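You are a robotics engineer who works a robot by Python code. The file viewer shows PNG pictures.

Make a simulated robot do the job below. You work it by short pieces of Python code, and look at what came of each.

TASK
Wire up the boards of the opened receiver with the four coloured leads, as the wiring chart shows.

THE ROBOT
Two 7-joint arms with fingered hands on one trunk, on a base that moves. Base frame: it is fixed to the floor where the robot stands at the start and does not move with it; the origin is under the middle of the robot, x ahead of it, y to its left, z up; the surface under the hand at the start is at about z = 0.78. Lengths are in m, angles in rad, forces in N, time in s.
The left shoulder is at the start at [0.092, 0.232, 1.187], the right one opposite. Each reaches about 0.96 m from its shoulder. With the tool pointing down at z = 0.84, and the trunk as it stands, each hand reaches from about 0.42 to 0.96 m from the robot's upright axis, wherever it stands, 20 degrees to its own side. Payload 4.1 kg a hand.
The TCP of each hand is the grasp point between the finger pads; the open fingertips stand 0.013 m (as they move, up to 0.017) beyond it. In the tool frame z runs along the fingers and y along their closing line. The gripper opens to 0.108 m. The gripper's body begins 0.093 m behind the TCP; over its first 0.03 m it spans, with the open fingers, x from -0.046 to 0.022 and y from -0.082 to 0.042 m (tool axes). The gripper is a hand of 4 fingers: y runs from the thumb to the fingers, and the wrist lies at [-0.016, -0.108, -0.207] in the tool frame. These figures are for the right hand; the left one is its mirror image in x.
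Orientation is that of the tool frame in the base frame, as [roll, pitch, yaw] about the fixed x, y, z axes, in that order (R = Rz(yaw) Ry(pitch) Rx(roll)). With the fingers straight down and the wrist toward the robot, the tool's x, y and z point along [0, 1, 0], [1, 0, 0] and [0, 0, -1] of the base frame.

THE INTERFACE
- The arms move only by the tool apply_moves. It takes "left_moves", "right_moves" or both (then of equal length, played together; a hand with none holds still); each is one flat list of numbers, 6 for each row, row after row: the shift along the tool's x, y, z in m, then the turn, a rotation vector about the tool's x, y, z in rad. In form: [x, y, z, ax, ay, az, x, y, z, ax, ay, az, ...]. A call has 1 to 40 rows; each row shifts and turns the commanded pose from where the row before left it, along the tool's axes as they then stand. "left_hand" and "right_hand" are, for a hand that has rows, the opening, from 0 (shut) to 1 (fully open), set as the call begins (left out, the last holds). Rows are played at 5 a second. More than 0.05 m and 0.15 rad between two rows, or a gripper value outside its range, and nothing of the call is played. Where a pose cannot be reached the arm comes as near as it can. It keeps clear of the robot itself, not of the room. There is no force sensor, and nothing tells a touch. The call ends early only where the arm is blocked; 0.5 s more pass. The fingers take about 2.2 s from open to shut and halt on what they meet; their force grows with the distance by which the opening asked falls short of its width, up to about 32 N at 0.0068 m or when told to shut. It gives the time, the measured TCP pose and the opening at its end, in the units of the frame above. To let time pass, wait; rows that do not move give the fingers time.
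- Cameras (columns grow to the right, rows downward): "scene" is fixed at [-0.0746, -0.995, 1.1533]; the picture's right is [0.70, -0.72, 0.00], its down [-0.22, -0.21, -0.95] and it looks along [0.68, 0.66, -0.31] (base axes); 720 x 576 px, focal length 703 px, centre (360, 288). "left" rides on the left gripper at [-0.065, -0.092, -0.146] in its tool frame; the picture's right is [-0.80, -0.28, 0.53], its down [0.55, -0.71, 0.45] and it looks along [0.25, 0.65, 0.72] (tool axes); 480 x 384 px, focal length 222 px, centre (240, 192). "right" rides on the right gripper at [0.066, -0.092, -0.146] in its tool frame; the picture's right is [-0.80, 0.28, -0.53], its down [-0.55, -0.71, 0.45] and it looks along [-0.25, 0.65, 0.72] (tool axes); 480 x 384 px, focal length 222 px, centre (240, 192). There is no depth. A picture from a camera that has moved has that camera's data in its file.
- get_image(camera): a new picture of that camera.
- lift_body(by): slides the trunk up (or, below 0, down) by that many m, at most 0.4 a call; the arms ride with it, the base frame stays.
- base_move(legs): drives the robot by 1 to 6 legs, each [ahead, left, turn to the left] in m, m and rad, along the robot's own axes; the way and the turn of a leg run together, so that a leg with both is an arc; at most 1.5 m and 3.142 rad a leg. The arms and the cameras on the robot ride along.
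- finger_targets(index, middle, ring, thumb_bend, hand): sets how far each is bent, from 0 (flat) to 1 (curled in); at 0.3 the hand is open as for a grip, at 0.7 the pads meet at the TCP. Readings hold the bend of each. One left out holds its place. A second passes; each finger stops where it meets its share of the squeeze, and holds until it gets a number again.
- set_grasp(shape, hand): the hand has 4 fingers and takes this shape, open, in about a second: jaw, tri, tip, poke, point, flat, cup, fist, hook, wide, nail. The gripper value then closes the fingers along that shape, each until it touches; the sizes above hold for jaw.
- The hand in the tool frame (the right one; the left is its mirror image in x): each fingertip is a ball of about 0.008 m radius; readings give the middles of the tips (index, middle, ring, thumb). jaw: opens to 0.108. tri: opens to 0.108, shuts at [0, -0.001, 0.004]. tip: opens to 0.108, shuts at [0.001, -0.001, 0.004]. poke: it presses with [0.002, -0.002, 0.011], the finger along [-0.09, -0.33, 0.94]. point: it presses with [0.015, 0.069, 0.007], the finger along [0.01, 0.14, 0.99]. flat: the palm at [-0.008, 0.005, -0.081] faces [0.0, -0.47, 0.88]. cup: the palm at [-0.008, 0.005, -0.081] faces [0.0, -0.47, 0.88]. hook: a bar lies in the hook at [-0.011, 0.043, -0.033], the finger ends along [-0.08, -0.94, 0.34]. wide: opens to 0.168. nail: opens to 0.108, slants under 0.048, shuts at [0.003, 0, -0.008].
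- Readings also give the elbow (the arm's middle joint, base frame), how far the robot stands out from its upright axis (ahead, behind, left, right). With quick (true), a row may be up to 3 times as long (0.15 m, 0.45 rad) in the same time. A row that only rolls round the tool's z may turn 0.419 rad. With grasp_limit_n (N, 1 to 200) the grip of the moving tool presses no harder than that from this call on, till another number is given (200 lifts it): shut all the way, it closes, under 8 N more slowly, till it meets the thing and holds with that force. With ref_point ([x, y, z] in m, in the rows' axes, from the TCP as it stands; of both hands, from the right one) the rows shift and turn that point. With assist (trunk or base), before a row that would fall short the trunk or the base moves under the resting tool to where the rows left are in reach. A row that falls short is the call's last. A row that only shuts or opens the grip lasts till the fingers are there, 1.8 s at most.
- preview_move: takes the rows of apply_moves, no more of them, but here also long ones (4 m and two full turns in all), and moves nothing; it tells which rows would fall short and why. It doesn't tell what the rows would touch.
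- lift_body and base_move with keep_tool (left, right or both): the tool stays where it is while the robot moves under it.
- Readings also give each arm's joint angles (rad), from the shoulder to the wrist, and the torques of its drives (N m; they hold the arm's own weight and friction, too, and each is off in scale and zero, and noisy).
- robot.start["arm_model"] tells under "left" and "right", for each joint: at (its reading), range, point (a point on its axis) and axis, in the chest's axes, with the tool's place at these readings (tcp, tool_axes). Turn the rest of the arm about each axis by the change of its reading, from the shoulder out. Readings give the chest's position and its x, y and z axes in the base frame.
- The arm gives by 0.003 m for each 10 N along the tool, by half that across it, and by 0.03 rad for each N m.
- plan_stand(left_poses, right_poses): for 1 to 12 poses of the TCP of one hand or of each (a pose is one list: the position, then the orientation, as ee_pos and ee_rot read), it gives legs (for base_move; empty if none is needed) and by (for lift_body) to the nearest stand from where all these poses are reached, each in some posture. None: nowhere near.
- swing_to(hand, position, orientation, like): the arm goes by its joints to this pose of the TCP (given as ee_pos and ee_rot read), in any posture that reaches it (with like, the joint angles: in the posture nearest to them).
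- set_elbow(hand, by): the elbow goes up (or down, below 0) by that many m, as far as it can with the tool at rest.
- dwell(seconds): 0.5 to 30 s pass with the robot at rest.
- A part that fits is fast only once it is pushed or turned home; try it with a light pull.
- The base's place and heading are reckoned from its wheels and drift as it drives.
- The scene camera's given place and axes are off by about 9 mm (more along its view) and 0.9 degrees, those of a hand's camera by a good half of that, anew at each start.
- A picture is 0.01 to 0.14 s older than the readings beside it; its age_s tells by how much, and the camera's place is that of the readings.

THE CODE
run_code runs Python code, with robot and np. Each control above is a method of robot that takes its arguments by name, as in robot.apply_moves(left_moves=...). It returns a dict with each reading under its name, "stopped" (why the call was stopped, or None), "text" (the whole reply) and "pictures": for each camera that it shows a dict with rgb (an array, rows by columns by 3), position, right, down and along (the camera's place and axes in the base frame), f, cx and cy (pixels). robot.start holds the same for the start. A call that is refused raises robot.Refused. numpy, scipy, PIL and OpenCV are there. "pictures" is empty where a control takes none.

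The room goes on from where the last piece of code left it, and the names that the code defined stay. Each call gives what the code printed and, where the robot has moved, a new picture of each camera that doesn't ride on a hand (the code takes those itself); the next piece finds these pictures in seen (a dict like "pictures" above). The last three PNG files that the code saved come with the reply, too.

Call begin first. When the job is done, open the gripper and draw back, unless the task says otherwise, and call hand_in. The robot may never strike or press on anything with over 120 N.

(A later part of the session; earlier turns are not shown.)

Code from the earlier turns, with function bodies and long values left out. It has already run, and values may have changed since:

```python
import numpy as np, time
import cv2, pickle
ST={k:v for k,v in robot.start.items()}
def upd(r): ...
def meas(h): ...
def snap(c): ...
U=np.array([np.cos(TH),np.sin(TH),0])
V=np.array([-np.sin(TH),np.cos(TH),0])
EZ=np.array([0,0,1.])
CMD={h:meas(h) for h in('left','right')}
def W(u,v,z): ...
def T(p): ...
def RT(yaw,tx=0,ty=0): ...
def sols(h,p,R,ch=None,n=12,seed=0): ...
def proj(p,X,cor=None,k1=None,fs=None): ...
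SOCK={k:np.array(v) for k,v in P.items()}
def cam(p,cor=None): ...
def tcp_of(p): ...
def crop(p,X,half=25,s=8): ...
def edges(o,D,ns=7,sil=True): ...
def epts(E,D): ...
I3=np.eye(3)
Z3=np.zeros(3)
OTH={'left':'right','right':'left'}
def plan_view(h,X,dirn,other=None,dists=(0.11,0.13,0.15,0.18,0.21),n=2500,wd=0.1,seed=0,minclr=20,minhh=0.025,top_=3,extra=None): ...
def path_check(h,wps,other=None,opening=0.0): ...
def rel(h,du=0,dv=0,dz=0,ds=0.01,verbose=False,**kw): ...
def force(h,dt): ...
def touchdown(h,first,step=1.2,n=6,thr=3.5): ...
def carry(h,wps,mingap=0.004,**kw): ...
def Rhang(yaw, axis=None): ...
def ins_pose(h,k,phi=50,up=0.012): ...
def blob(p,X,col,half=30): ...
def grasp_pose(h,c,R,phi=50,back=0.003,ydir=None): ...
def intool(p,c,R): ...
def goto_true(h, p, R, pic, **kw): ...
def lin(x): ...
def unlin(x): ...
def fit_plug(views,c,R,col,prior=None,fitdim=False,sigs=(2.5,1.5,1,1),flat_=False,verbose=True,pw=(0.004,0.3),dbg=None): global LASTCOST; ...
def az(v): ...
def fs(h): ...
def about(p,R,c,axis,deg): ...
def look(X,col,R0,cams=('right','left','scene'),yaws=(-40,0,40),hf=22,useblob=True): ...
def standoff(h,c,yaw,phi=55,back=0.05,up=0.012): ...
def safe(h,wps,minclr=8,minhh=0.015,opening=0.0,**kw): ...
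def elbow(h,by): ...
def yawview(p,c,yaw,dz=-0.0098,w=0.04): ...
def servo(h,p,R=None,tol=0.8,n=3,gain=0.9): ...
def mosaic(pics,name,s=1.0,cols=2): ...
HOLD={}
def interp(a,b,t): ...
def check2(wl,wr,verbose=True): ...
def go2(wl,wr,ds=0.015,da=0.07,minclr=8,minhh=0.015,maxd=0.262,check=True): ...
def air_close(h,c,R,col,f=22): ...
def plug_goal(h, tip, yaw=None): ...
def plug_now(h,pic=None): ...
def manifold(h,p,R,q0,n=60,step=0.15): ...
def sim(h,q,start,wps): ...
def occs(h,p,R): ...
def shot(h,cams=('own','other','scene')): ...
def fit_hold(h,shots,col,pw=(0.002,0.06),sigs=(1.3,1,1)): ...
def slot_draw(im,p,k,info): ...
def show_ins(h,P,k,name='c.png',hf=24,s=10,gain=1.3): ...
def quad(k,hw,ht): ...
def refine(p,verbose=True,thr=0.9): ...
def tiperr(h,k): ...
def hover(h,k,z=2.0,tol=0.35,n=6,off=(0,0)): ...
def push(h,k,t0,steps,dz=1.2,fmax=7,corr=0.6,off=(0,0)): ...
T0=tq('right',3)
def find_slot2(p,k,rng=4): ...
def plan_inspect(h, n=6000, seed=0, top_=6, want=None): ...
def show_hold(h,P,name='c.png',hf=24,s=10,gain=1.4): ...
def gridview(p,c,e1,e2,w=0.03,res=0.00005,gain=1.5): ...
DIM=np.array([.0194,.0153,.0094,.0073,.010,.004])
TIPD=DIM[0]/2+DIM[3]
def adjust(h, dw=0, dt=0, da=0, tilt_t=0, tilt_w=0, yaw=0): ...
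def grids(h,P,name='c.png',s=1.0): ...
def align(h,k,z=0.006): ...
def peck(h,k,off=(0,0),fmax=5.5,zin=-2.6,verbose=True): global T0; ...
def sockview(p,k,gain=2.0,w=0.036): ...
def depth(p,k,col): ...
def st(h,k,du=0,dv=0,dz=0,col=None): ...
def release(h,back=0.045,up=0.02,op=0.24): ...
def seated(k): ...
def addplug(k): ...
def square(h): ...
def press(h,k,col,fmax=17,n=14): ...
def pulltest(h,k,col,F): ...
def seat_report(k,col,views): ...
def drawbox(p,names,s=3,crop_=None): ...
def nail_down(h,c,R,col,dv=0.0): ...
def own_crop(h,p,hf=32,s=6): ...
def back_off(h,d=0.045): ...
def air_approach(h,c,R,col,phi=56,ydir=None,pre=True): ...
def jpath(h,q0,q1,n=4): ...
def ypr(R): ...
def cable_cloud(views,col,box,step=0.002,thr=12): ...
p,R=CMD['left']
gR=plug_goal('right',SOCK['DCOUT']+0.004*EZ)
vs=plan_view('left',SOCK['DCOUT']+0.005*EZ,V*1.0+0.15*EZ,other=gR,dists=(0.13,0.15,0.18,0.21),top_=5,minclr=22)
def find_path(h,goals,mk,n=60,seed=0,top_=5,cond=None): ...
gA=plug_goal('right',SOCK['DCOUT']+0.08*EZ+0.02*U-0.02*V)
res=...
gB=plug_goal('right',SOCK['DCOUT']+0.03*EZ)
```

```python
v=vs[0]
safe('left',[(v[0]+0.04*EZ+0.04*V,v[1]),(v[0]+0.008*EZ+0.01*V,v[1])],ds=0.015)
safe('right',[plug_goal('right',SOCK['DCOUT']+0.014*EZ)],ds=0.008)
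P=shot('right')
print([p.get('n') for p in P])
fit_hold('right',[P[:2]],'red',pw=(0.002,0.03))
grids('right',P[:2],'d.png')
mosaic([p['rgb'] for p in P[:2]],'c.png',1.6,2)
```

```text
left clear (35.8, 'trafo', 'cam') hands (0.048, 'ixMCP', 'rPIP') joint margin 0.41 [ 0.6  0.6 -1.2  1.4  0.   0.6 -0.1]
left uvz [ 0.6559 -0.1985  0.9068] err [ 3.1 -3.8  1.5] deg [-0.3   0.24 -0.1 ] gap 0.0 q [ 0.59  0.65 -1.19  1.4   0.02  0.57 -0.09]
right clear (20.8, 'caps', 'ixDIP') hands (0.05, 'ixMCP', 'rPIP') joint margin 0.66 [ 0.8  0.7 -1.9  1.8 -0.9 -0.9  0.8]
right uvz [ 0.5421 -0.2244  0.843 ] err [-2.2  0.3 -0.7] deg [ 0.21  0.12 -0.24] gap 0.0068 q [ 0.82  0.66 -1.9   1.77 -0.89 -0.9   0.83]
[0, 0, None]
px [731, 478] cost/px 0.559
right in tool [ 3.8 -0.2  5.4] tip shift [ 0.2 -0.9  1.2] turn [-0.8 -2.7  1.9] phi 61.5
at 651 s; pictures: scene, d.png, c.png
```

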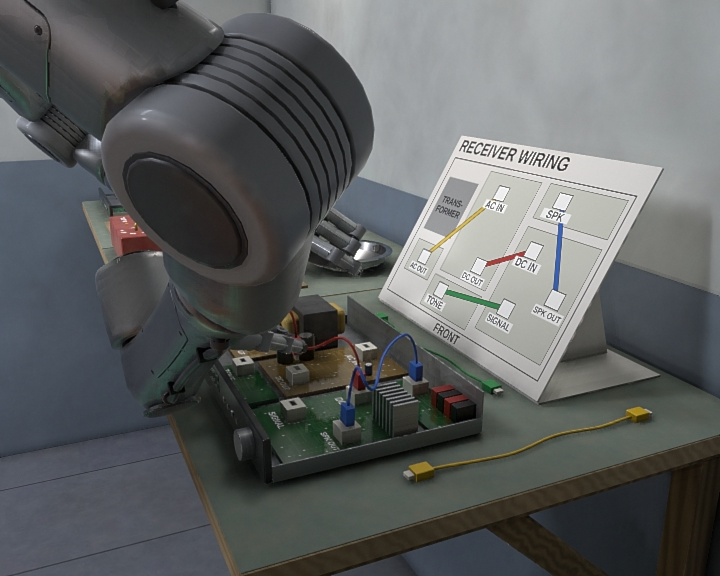

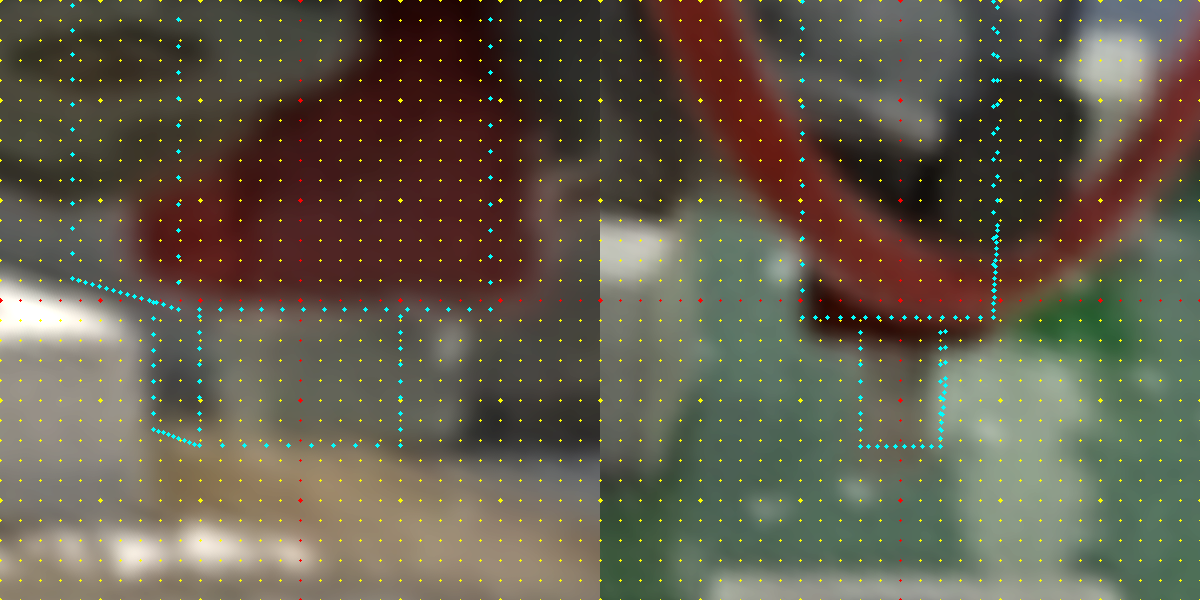

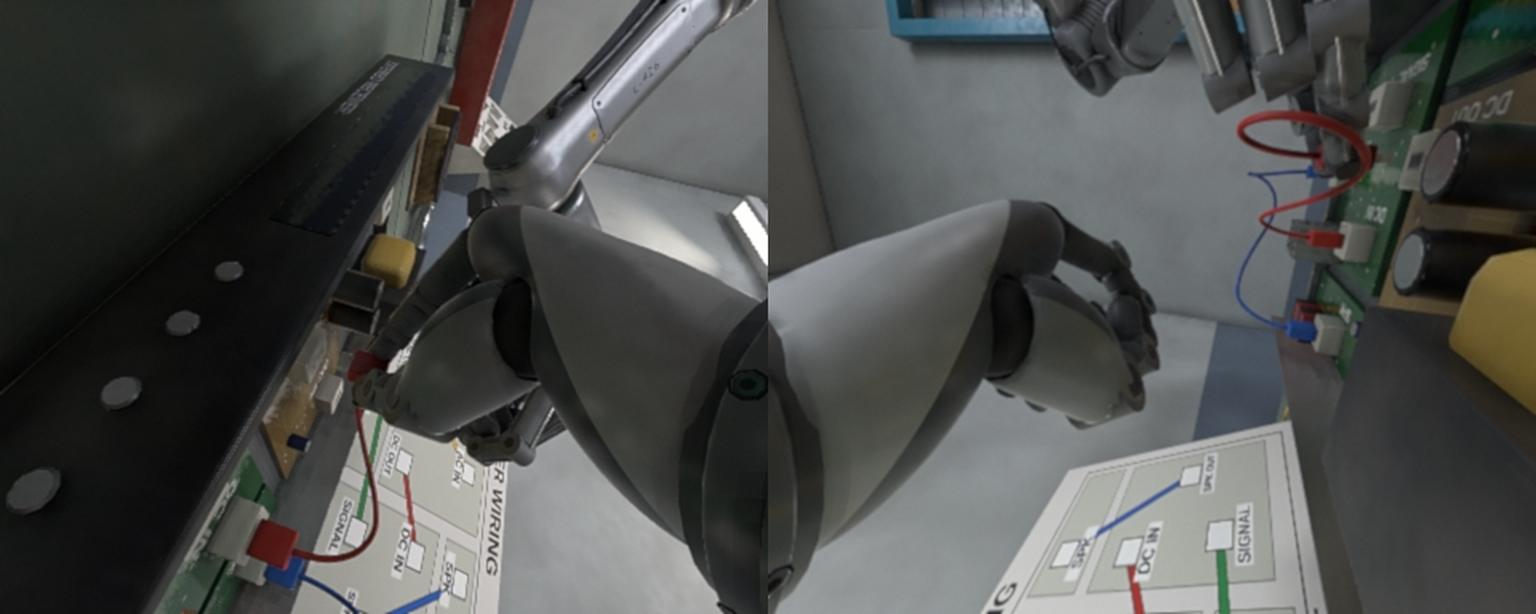

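```python
print(ST['right_fingertips'],ST['right_finger_gap'])
G=cable_cloud([P[1],P[2]],'red',[(.51,.66),(-.32,-.14),(.79,.93)],0.002,thr=22)
for v_ in np.arange(-.32,-.14,.01):
    g=G[(G[:,1]>=v_)&(G[:,1]<v_+.01)]
    if len(g): print('%.3f'%v_,len(g),'u',g[:,0].min().round(3),g[:,0].max().round(3),'z',g[:,2].min().round(3),g[:,2].max().round(3))
gR=plug_goal('right',SOCK['DCOUT']+0.004*EZ)
vs2=plan_view('left',SOCK['DCOUT']+0.005*EZ,V*0.6+U*0.7+0.45*EZ,other=gR,dists=(0.13,0.15,0.18,0.21),top_=6,minclr=22,n=5000,wd=0.15)
```

```text
[[0.0006, 0.0138, 0.0052], [-0.009, -0.0023, -0.0639], [-0.0274, -0.0049, -0.0717], [0.0017, -0.0115, 0.0026]] 0.0068
-0.320 262 u 0.522 0.644 z 0.812 0.882
-0.310 456 u 0.518 0.65 z 0.806 0.88
-0.300 580 u 0.52 0.65 z 0.808 0.88
-0.290 578 u 0.52 0.646 z 0.81 0.882
-0.280 528 u 0.524 0.642 z 0.812 0.882
-0.270 432 u 0.526 0.63 z 0.816 0.882
-0.260 389 u 0.528 0.618 z 0.79 0.882
-0.250 335 u 0.528 0.616 z 0.79 0.882
-0.240 319 u 0.53 0.612 z 0.79 0.882
-0.230 334 u 0.53 0.616 z 0.79 0.882
-0.220 251 u 0.532 0.614 z 0.792 0.878
-0.210 176 u 0.534 0.606 z 0.79 0.874
-0.200 116 u 0.536 0.602 z 0.79 0.868
-0.190 203 u 0.538 0.612 z 0.79 0.866
-0.180 192 u 0.542 0.612 z 0.79 0.858
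-0.170 213 u 0.546 0.612 z 0.79 0.858
-0.160 237 u 0.548 0.612 z 0.79 0.856
-0.150 136 u 0.57 0.63 z 0.79 0.85
d 0.21 ang 7 tcp [ 0.67  -0.267  0.888] cam [ 0.672 -0.084  0.904] z [ 0.19 -0.74 -0.65] y [-0.77 -0.52  0.37] px [368.  92.] q [ 1.   0.3 -1.7  0.6 -0.1  1.2  0.2]
d 0.18 ang 18 tcp [ 0.61  -0.288  0.887] cam [ 0.625 -0.109  0.927] z [-0.15 -0.63 -0.76] y [-0.53 -0.6   0.6 ] px [409. 233.] q [ 1.1  0.3 -1.7  0.7 -0.1  1.3  0.7]
d 0.18 ang 21 tcp [ 0.559 -0.277  0.889] cam [ 0.616 -0.107  0.93 ] z [-0.32 -0.57 -0.76] y [-0.63 -0.47  0.61] px [364. 287.] q [ 1.1  0.3 -1.8  0.7 -0.2  1.5  0.7]
d 0.18 ang 24 tcp [ 0.615 -0.277  0.908] cam [ 0.605 -0.094  0.922] z [ 0.44 -0.73 -0.52] y [-0.83 -0.55  0.07] px [362. 109.] q [ 0.9  0.6 -1.5  1.3 -0.4  0.7  0.1]
d 0.18 ang 25 tcp [ 0.625 -0.272  0.888] cam [ 0.604 -0.092  0.92 ] z [ 0.4  -0.65 -0.65] y [-0.77 -0.63  0.15] px [355. 124.] q [ 1.   0.6 -1.5  1.2 -0.4  0.7  0.2]
d 0.21 ang 16 tcp [ 0.664 -0.246  0.899] cam [ 0.648 -0.062  0.899] z [ 0.21 -0.77 -0.6 ] y [-0.67 -0.56  0.49] px [390. 118.] q [ 1.   0.4 -1.6  0.8 -0.1  1.2  0.2]
at 651 s; pictures: none, as the robot has not moved
```

```python
safe('right',[plug_goal('right',SOCK['DCOUT']+0.035*EZ)],ds=0.008)
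v=vs2[0]
safe('left',[(v[0]+0.04*EZ+0.03*V+0.01*U,v[1]),(v[0]+0.008*EZ+0.005*V,v[1])],ds=0.015)
P=shot('right')
print([p.get('n') for p in P],ST['right_fingertips'],ST['right_finger_gap'])
grids('right',P,'d.png')
mosaic([p['rgb'] for p in P[:2]],'c.png',1.6,2)
```

```text
right clear (22.3, 'caps', 'ixDIP') hands (0.046, 'ixMCP', 'rPIP') joint margin 0.67 [ 0.9  0.7 -1.9  1.8 -0.9 -0.8  0.9]
right uvz [ 0.5424 -0.226   0.8648] err [-1.2 -0.9 -0.7] deg [-0.01  0.25 -0.29] gap 0.0068 q [ 0.84  0.71 -1.87  1.83 -0.92 -0.85  0.86]
left clear (34.7, 'trafo', 'cam') hands (0.05, 'ixMCP', 'rPIP') joint margin 0.67 [ 1.1  0.4 -1.7  0.7 -0.1  1.2  0.2]
left uvz [ 0.6706 -0.262   0.8968] err [1.  0.2 1.3] deg [-0.25  0.15 -0.05] gap 0.0 q [ 1.06  0.38 -1.68  0.72 -0.08  1.21  0.2 ]
[3, 3, None] [[0.0006, 0.0138, 0.0052], [-0.009, -0.0023, -0.0639], [-0.0274, -0.0049, -0.0717], [0.0017, -0.0115, 0.0026]] 0.0068
at 655 s; pictures: scene, d.png, c.png
```

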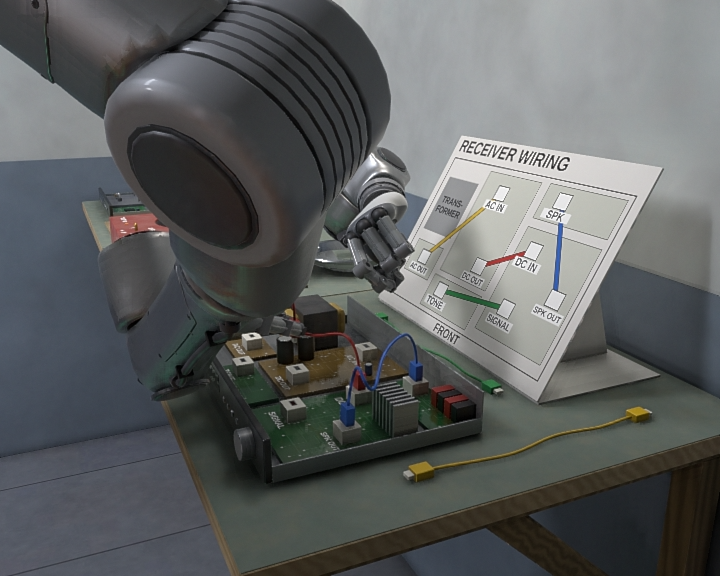

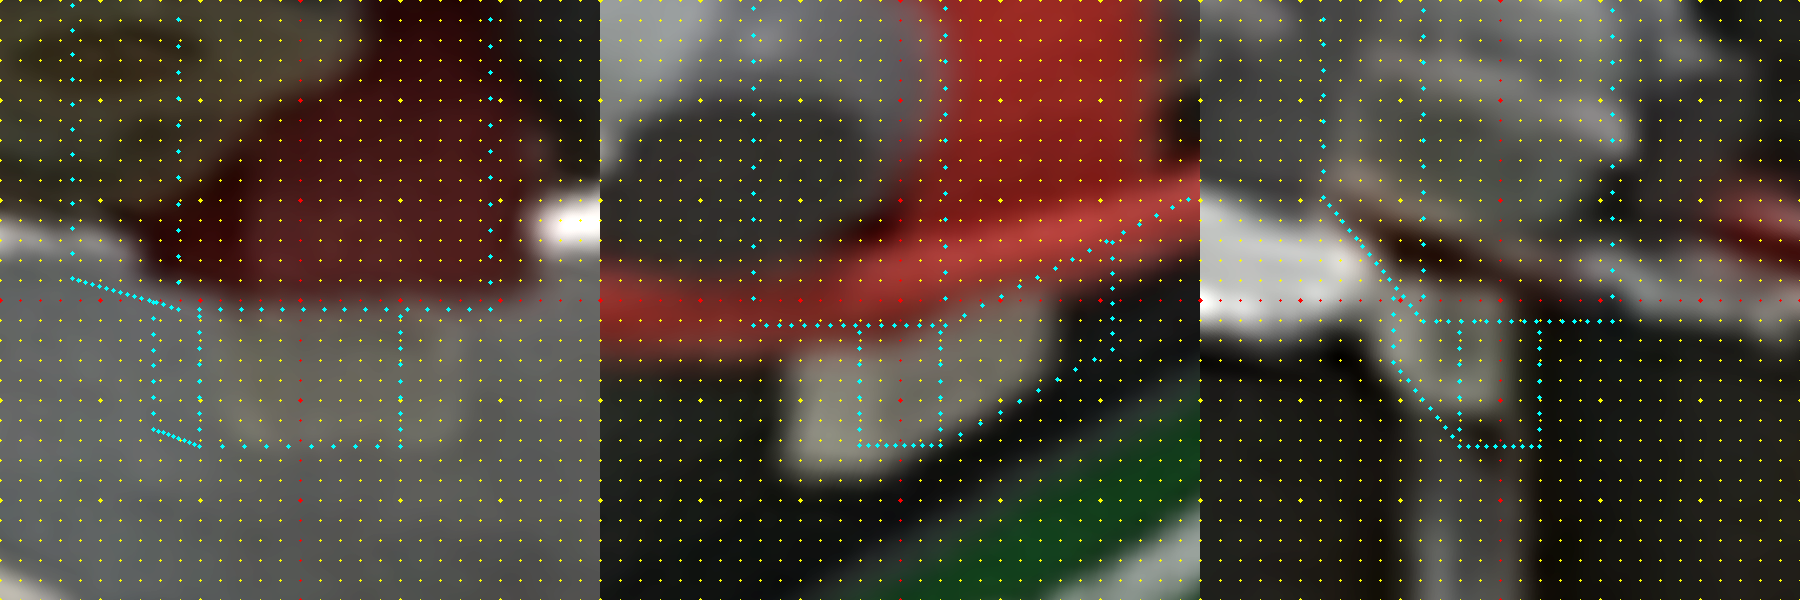

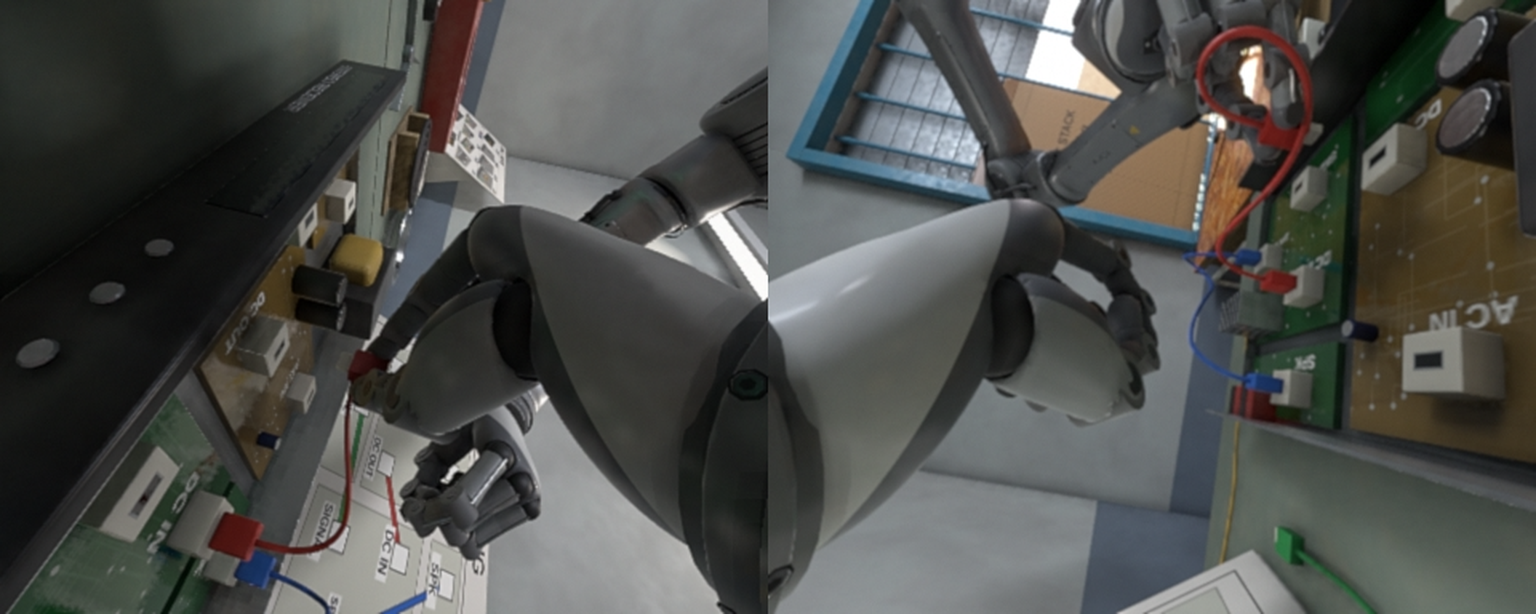

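```python
H0=HOLD['right']
square('right');adjust('right',dw=2.6,dt=-1.0)
grids('right',P,'c.png')
H1=HOLD['right']
fit_hold('right',[P],'red',pw=(0.001,0.02))
grids('right',P,'d.png')
```

```text
px [729, 812, 151] cost/px 0.371
right in tool [3.7 2.6 5.4] tip shift [-0.5  0.7  0.5] turn [1.1 1.4 2.8] phi 62.6
at 655 s; pictures: c.png, d.png
```

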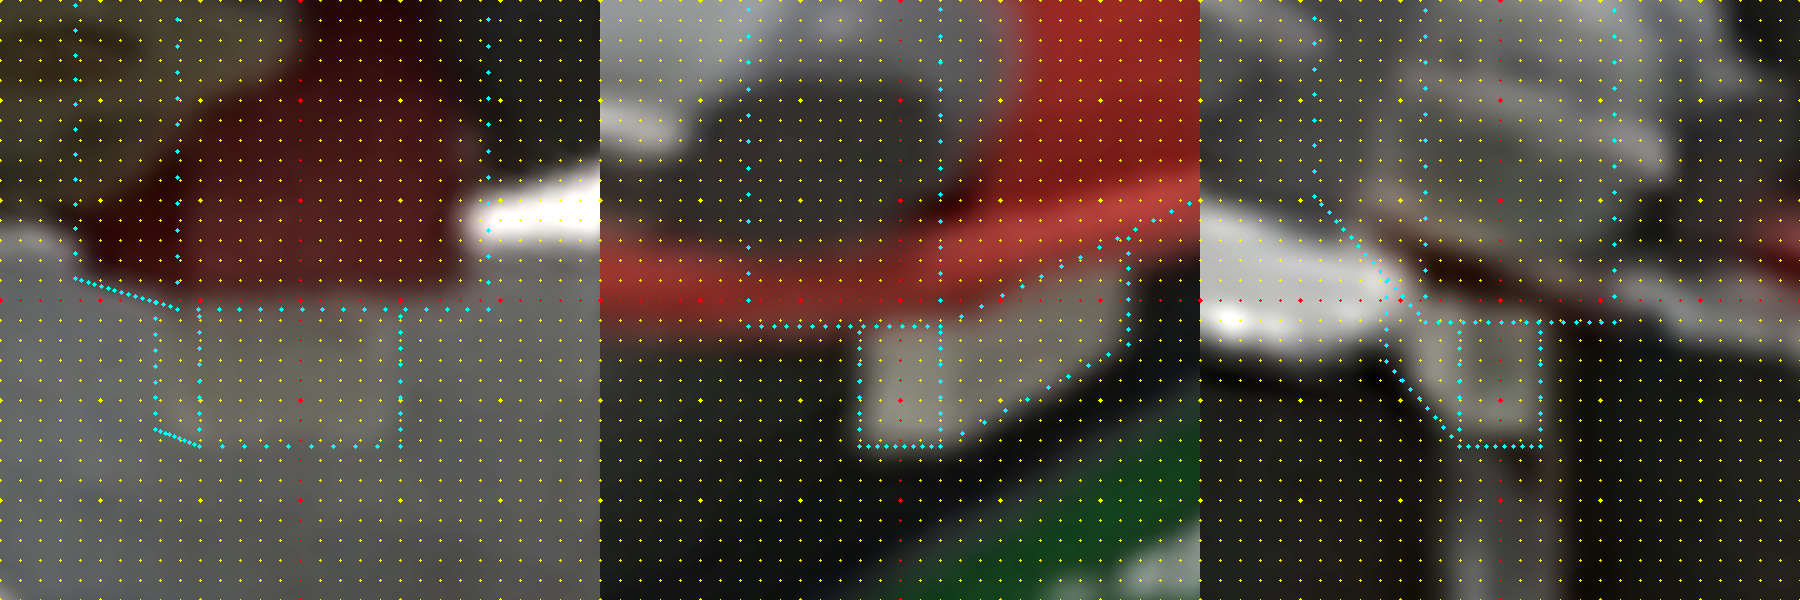

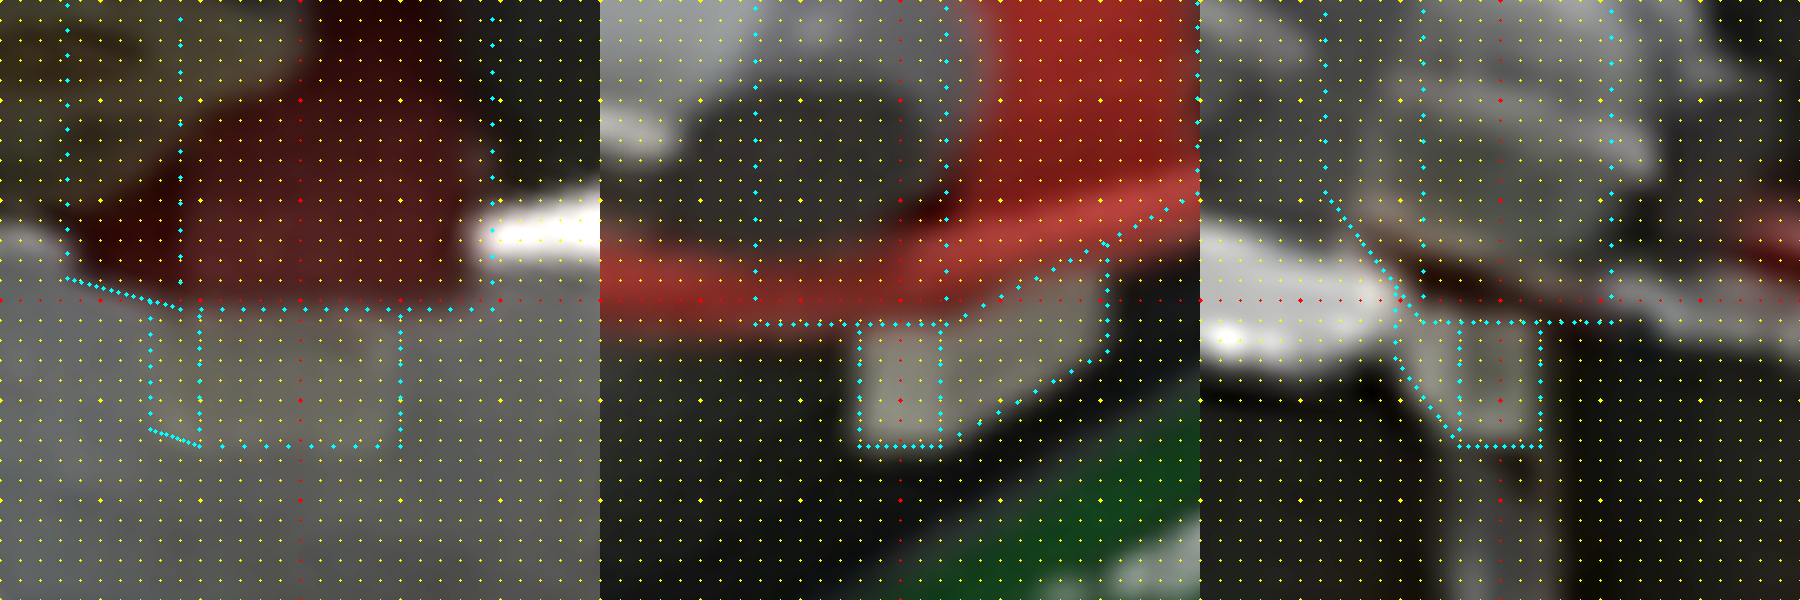

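```python
b=snap('right');print(refine(b,False))
g=plug_goal('right',SOCK['DCOUT']+0.005*EZ)
goto_true('right',*g,b,ds=0.008,da=0.03)
t,Rt=tcp_of(b);OFF=(t-b['tcp'][0],Rt@b['tcp'][1].T)
print('offset',(T(OFF[0])*1000).round(2))
def pred(h):
    p,R=meas(h);p,R=p+OFF[0],OFF[1]@R;ct,Rt=HOLD[h];return p,R,p+R@ct,R@Rt
def show2(P,c,R,k,name='c.png',hf=20,s=12,gain=1.3):
    tip=c+TIPD*R[:,2];ims=[];raw=[]
    for p in P:
        im,info=crop(p,tip-0.003*R[:,2],hf,s);im=np.clip(im*gain,0,255).astype(np.uint8);raw.append(im.copy())
        o=R.T@(cam(p)[0]-c)
        for q in proj(p,c+epts(edges(o,DIM,12,False),DIM)@R.T): cv2.circle(im,(int((q[0]-info[0])*s),int((q[1]-info[1])*s)),1,(0,255,255),-1)
        slot_draw(im,p,k,info);ims.append(im)
    mosaic(ims+raw,name,1,len(P))
def ext_tip(h,k,col,show=True):
    P=[snap(OTH[h]),snap('scene')];n=refine(P[0],False);p,M,c,R=pred(h);oc=occs(h,p,M)
    c2,R2=fit_plug([(q,I3,Z3,oc) for q in P],c,R,col,sigs=(1.3,1,1),verbose=False,pw=(0.002,0.005))
    e0=T(c+TIPD*R[:,2]-SOCK[k])*1000;e=T(c2+TIPD*R2[:,2]-SOCK[k])*1000
    print('n',n,'pred',e0.round(2),'seen',e.round(2),'axis',T(R2[:,2]).round(3),'yaw %.1f'%(az(R2[:,0])%180))
    if show: show2(P,c2,R2,k)
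    return e0,e,P
e0,e,P=ext_tip('right','DCOUT','red')
```

```text
3
right uvz [ 0.5441 -0.2267  0.8364] err [0.5 1.1 1.1] deg [ 0.44 -0.04 -0.17] gap 0.0068 q [ 0.82  0.68 -1.88  1.73 -1.   -0.83  0.92]
offset [ 0.07  0.69 -0.87]
n 2 pred [0.57 1.92 5.27] seen [1.97 3.38 5.84] axis [ 0.006  0.005 -1.   ] yaw 90.6
at 656 s; pictures: scene, c.png
```

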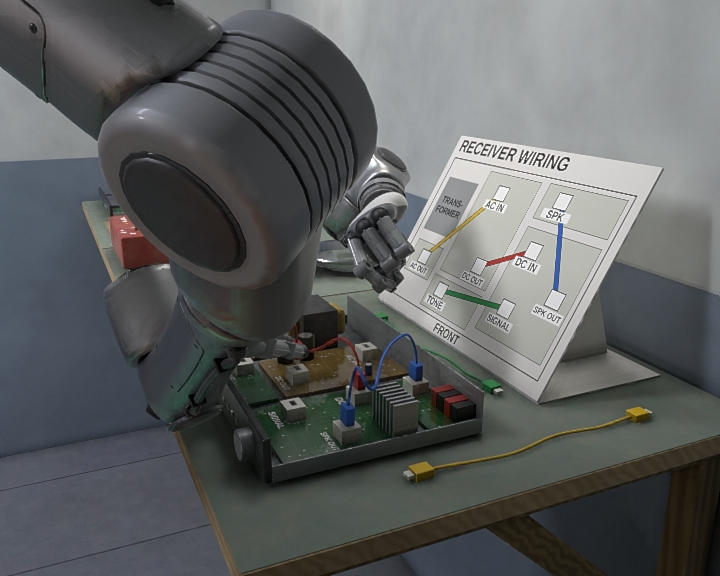

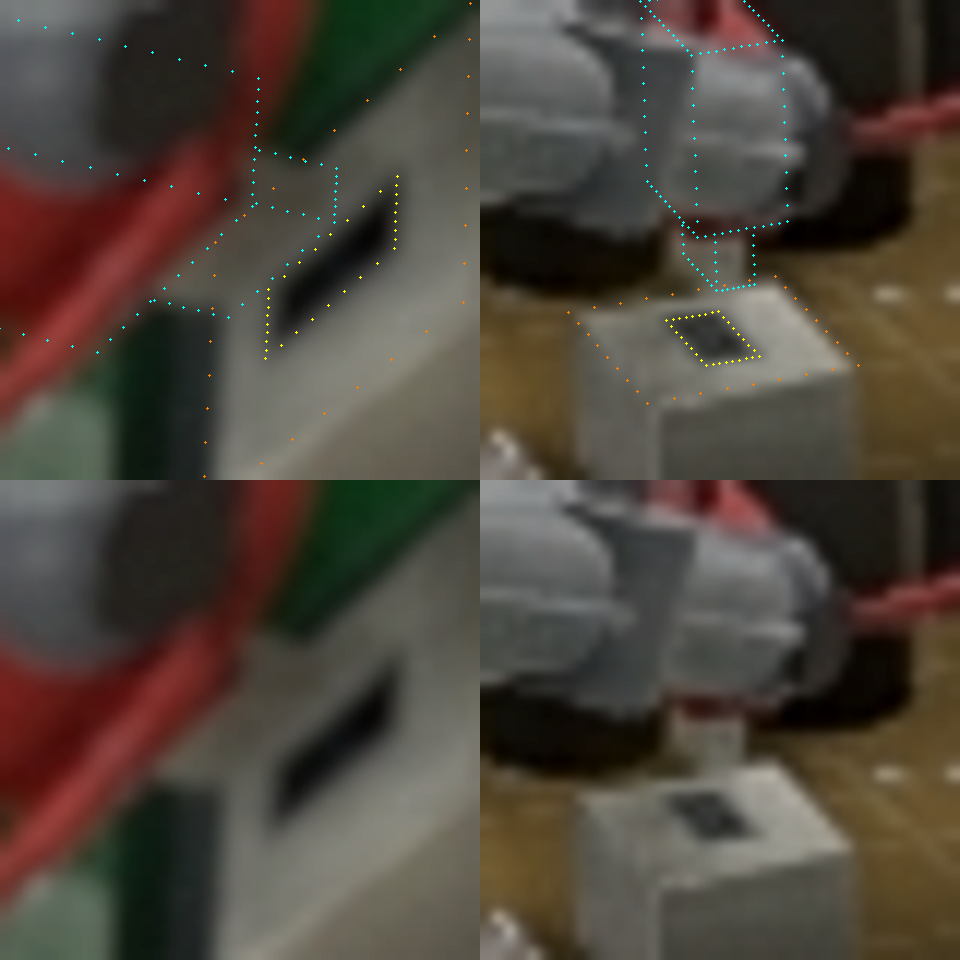

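```python
def perr(h,k):
    p,M,c,R=pred(h);return T(c+TIPD*R[:,2]-SOCK[k])*1000
for i in range(5):
    e=perr('right','DCOUT');print(e.round(2));d=e-[0,0,2.5]
    if np.abs(d[:2]).max()<0.35 and abs(d[2])<0.7: break
    rel('right',*(-0.8*d))
P=[snap('right'),snap('left'),snap('scene')];print(refine(P[0],False),refine(P[1],False))
p,M,c,R=pred('right');print(perr('right','DCOUT').round(2))
show2(P[1:],c,R,'DCOUT',hf=16,s=15,gain=1.6)
mosaic([np.clip(own_crop('right',P[0],40,6)*1.3,0,255).astype(np.uint8),sockview(P[1],'DCOUT'),sockview(P[2],'DCOUT',1.4)],'d.png',1,3)
```

```text
[0.57 1.92 5.27]
[-0.82  0.29  3.07]
[ 2.05 -0.39  2.47]
[-0.41  0.34  1.77]
[-1.68 -1.04  2.57]
0 2
[0.93 1.31 4.37]
at 660 s; pictures: scene, c.png, d.png
```

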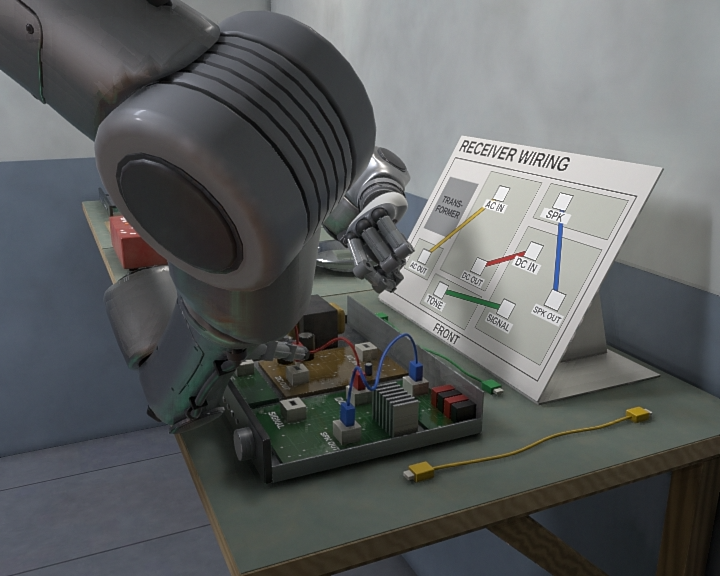

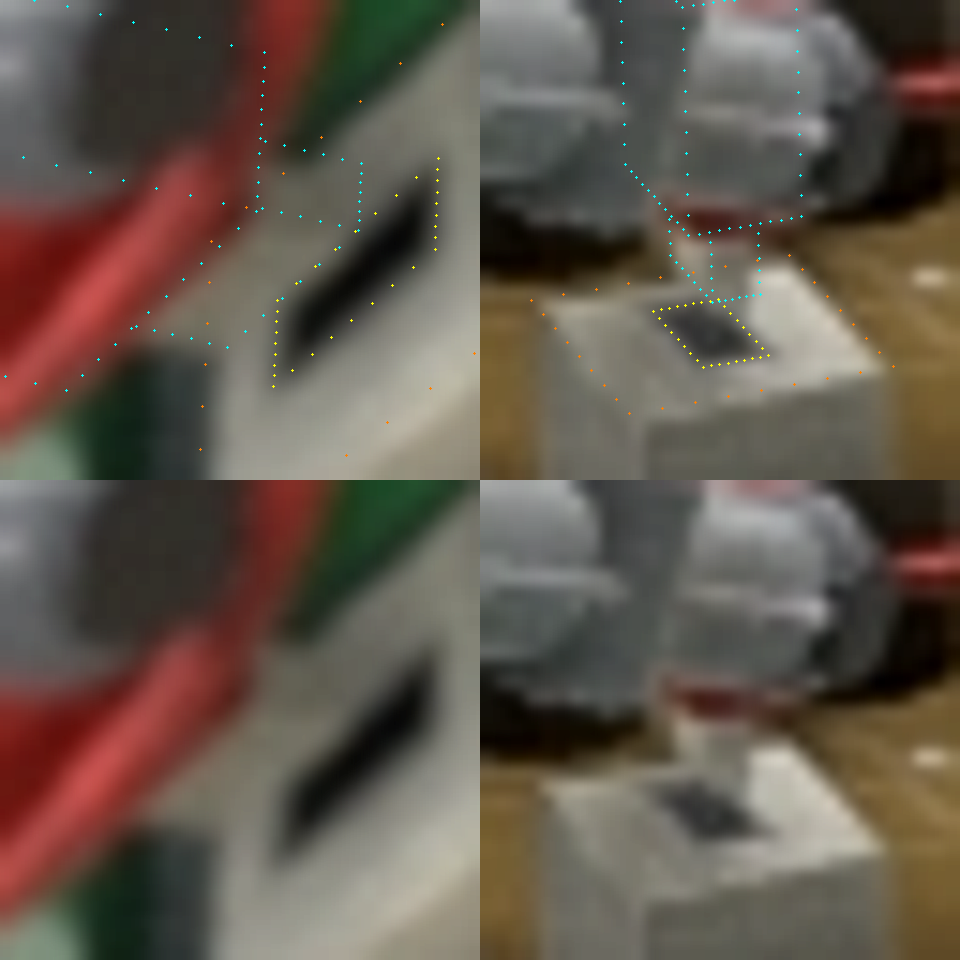

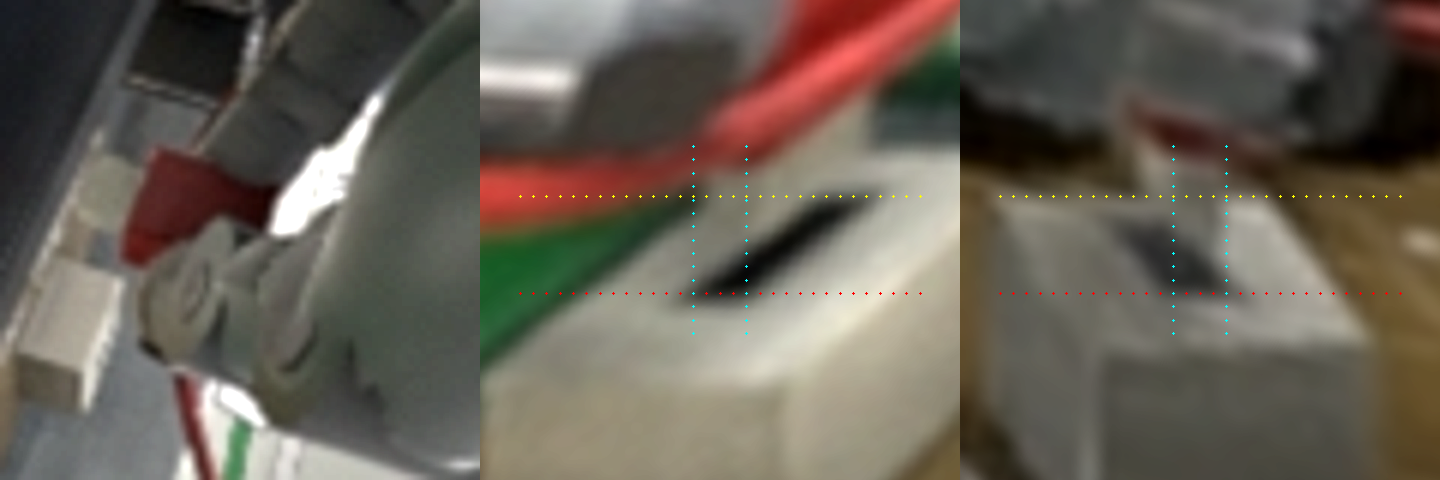

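```python
def peck2(h,k,off=(0,0),fmax=6,zin=-3,n=16):
    global T0
    TT=[ST[h+'_joint torques']];e=perr(h,k)
    for i in range(n):
        d=e[:2]-off;g=0.45 if e[2]>0.3 else 0.15
        rel(h,-g*d[0],-g*d[1],-0.8);e=perr(h,k)
        if e[2]>0.8: TT.append(ST[h+'_joint torques'])
        T0=np.mean(TT[-3:],0);F=force(h,np.array(ST[h+'_joint torques'])-T0);print('  ',e.round(2),F.round(1))
        if F[2]>fmax or e[2]<zin: break
    return e,F
e,F=peck2('right','DCOUT',(0.3,0))
P=[snap('right'),snap('left'),snap('scene')];print(refine(P[0],False),refine(P[1],False))
p,M,c,R=pred('right')
show2(P[1:],c,R,'DCOUT',hf=16,s=15,gain=1.6)
mosaic([np.clip(own_crop('right',P[0],40,6)*1.3,0,255).astype(np.uint8),sockview(P[1],'DCOUT'),sockview(P[2],'DCOUT',1.4)],'d.png',1,3)
```

```text
[0.76 0.38 2.47] [ 0.2  0.2 -0. ]
   [-0.67 -0.62  1.77] [-0.1 -0.4  0.1]
   [0.24 0.6  0.87] [0.3 0.1 0.4]
   [-0.18 -0.21  0.47] [0.5 0.1 0.8]
   [ 1.03 -1.34 -0.43] [-0.5 -0.2  1.4]
   [ 1.07 -1.07 -0.82] [0.3 1.  3.9]
   [ 1.44  0.79 -0.62] [-0.3 -0.2  8.2]
0 2
at 665 s; pictures: scene, c.png, d.png
```

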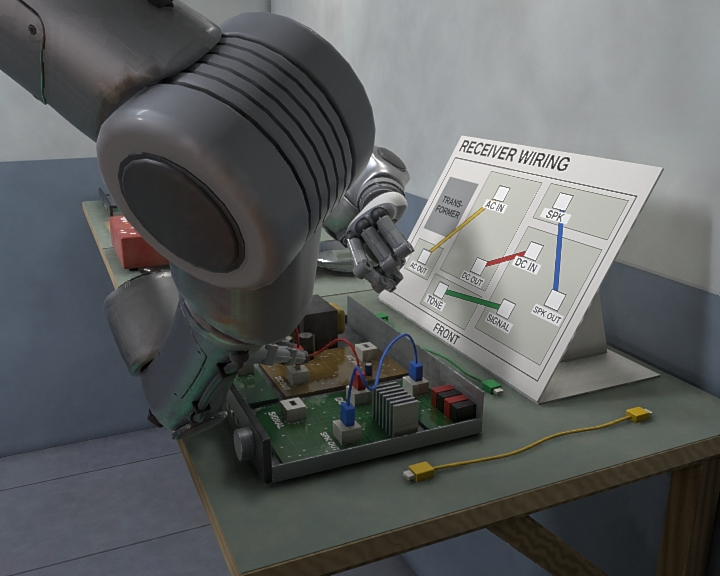

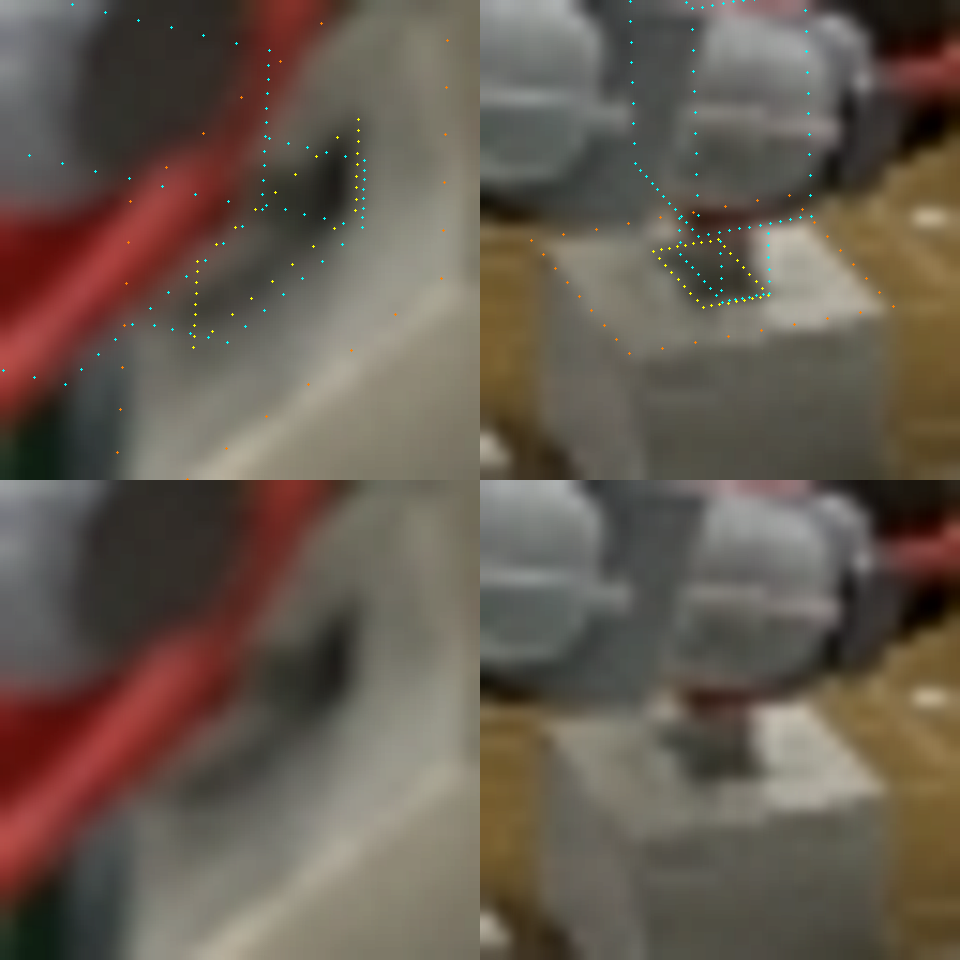

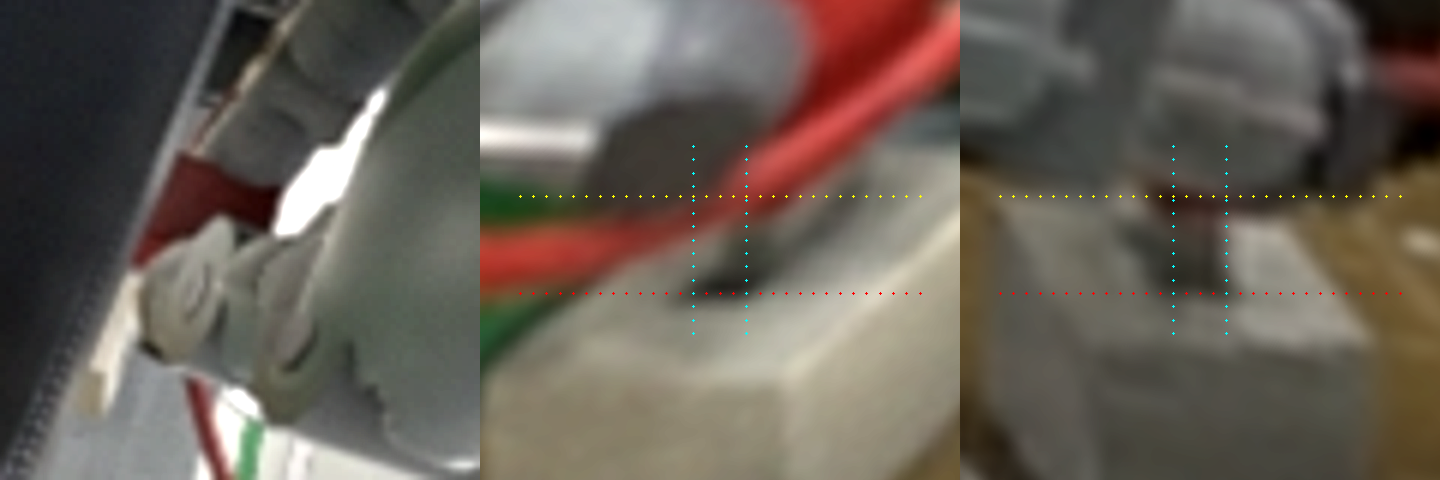

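```python
def st2(h,k,du=0,dv=0,dz=0):
    rel(h,du,dv,dz);e=perr(h,k);F=force(h,np.array(ST[h+'_joint torques'])-T0);print('  cmd',np.round((du,dv,dz),1),'tip',e.round(2),'F',F.round(1));return e,F
e,F=st2('right','DCOUT',0,0,2.0)
e,F=st2('right','DCOUT',0,0,1.2)
for i in range(10):
    d=e[:2]-[0,0.3];g=0.5 if e[2]>0.0 else 0.2
    e,F=st2('right','DCOUT',-g*d[0],-g*d[1],-0.5)
    if F[2]>4 or e[2]<-2.5: break
P=[snap('left'),snap('scene')];refine(P[0],False)
p,M,c,R=pred('right')
show2(P,c,R,'DCOUT',hf=16,s=15,gain=1.6)
mosaic([sockview(P[0],'DCOUT'),sockview(P[1],'DCOUT',1.4)],'d.png',1,2)
```

```text
cmd [0. 0. 2.] tip [ 1.35  0.79 -0.33] F [0.2 0.2 2.9]
  cmd [0.  0.  1.2] tip [ 0.68 -0.24 -1.13] F [ 0.1 -0.4 -0.4]
  cmd [-0.1  0.1 -0.5] tip [ 0.59 -0.28 -1.13] F [-0.1 -0.4  0.1]
  cmd [-0.1  0.1 -0.5] tip [ 1.44 -0.54 -1.33] F [1.6 2.6 1.5]
  cmd [-0.3  0.2 -0.5] tip [ 0.88 -0.33 -1.53] F [1.5 0.9 3. ]
  cmd [-0.2  0.1 -0.5] tip [ 0.99 -0.38 -1.33] F [1.7 1.6 0.4]
  cmd [-0.2  0.1 -0.5] tip [ 0.99 -0.38 -1.43] F [1.5 0.5 2.8]
  cmd [-0.2  0.1 -0.5] tip [ 0.1  -0.85 -0.93] F [-0.1 -1.6  4.2]
at 670 s; pictures: scene, c.png, d.png
```

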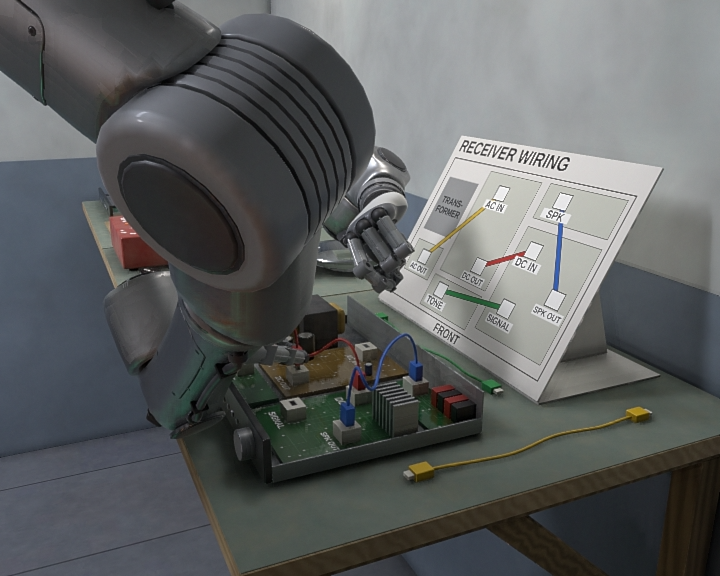

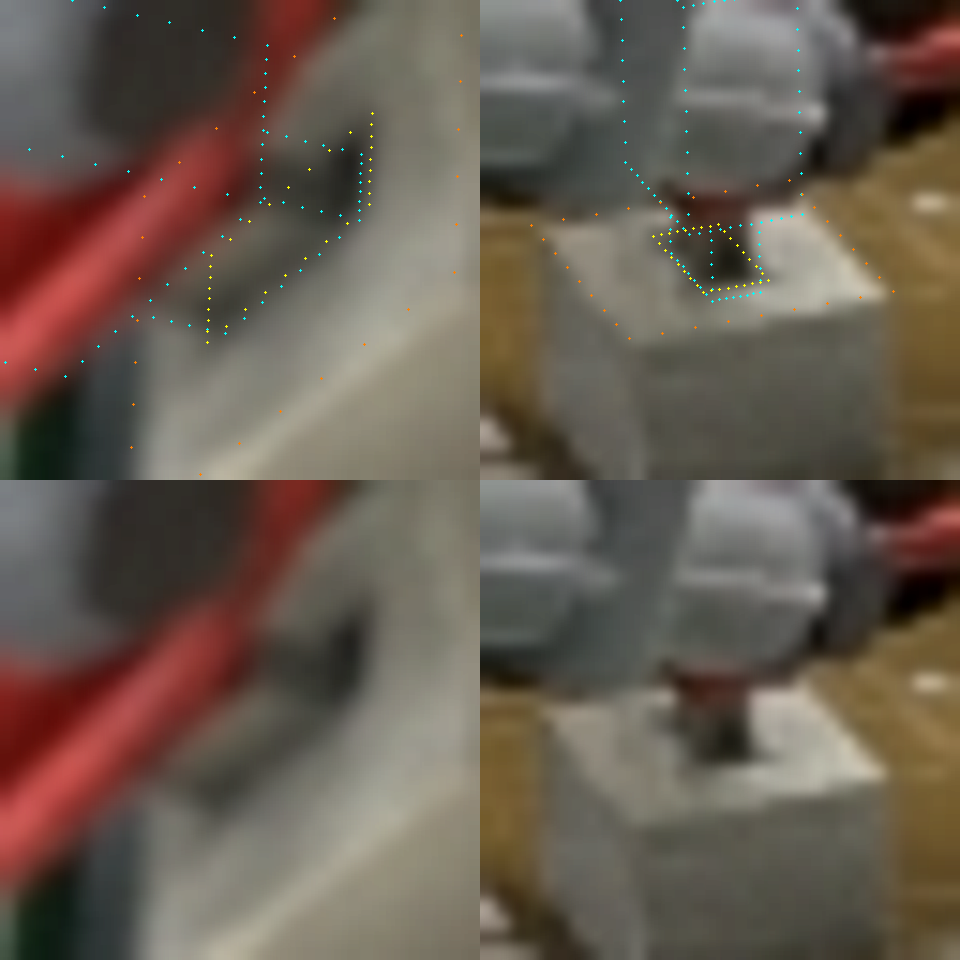

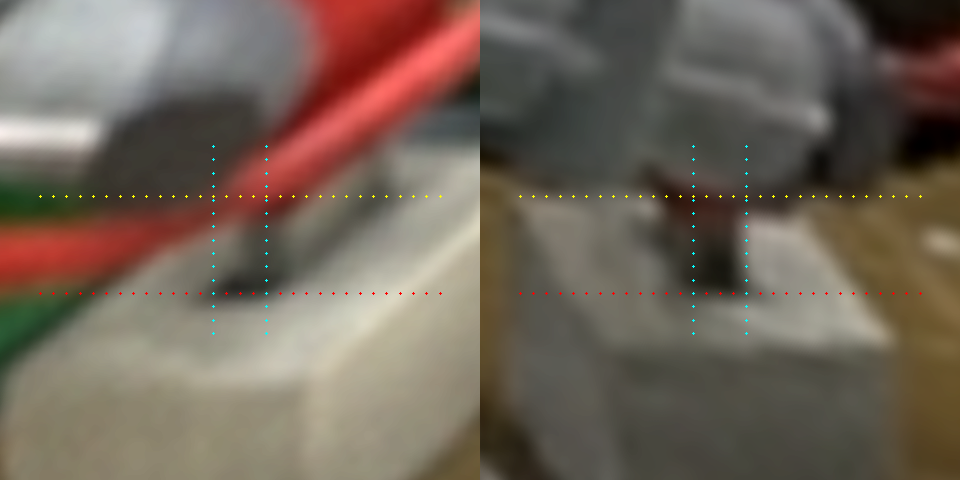

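```python
rel('right',0,0,4);rel('right',0,0,28)
P=shot('right')
print([p.get('n') for p in P],ST['right_fingertips'],ST['right_finger_gap'])
t,Rt=tcp_of(P[0]);print('offset now',(T(t-P[0]['tcp'][0])*1000).round(2),'before',(T(OFF[0])*1000).round(2))
c,R=plug_now('right',P[0]);print(T(c-SOCK['DCOUT'])*1000,T(R[:,2]),az(R[:,0]))
grids('right',P,'d.png')
```

```text
[3, 3, None] [[0.0006, 0.0138, 0.0052], [-0.009, -0.0023, -0.0639], [-0.0274, -0.0049, -0.0717], [0.0017, -0.0115, 0.0026]] 0.0069
offset now [ 0.25 -0.79 -0.05] before [ 0.07  0.69 -0.87]
[-0.5918 -0.6566 46.7811] [ 0.0053  0.0032 -1.    ] 90.74911962909441
at 672 s; pictures: scene, d.png
```

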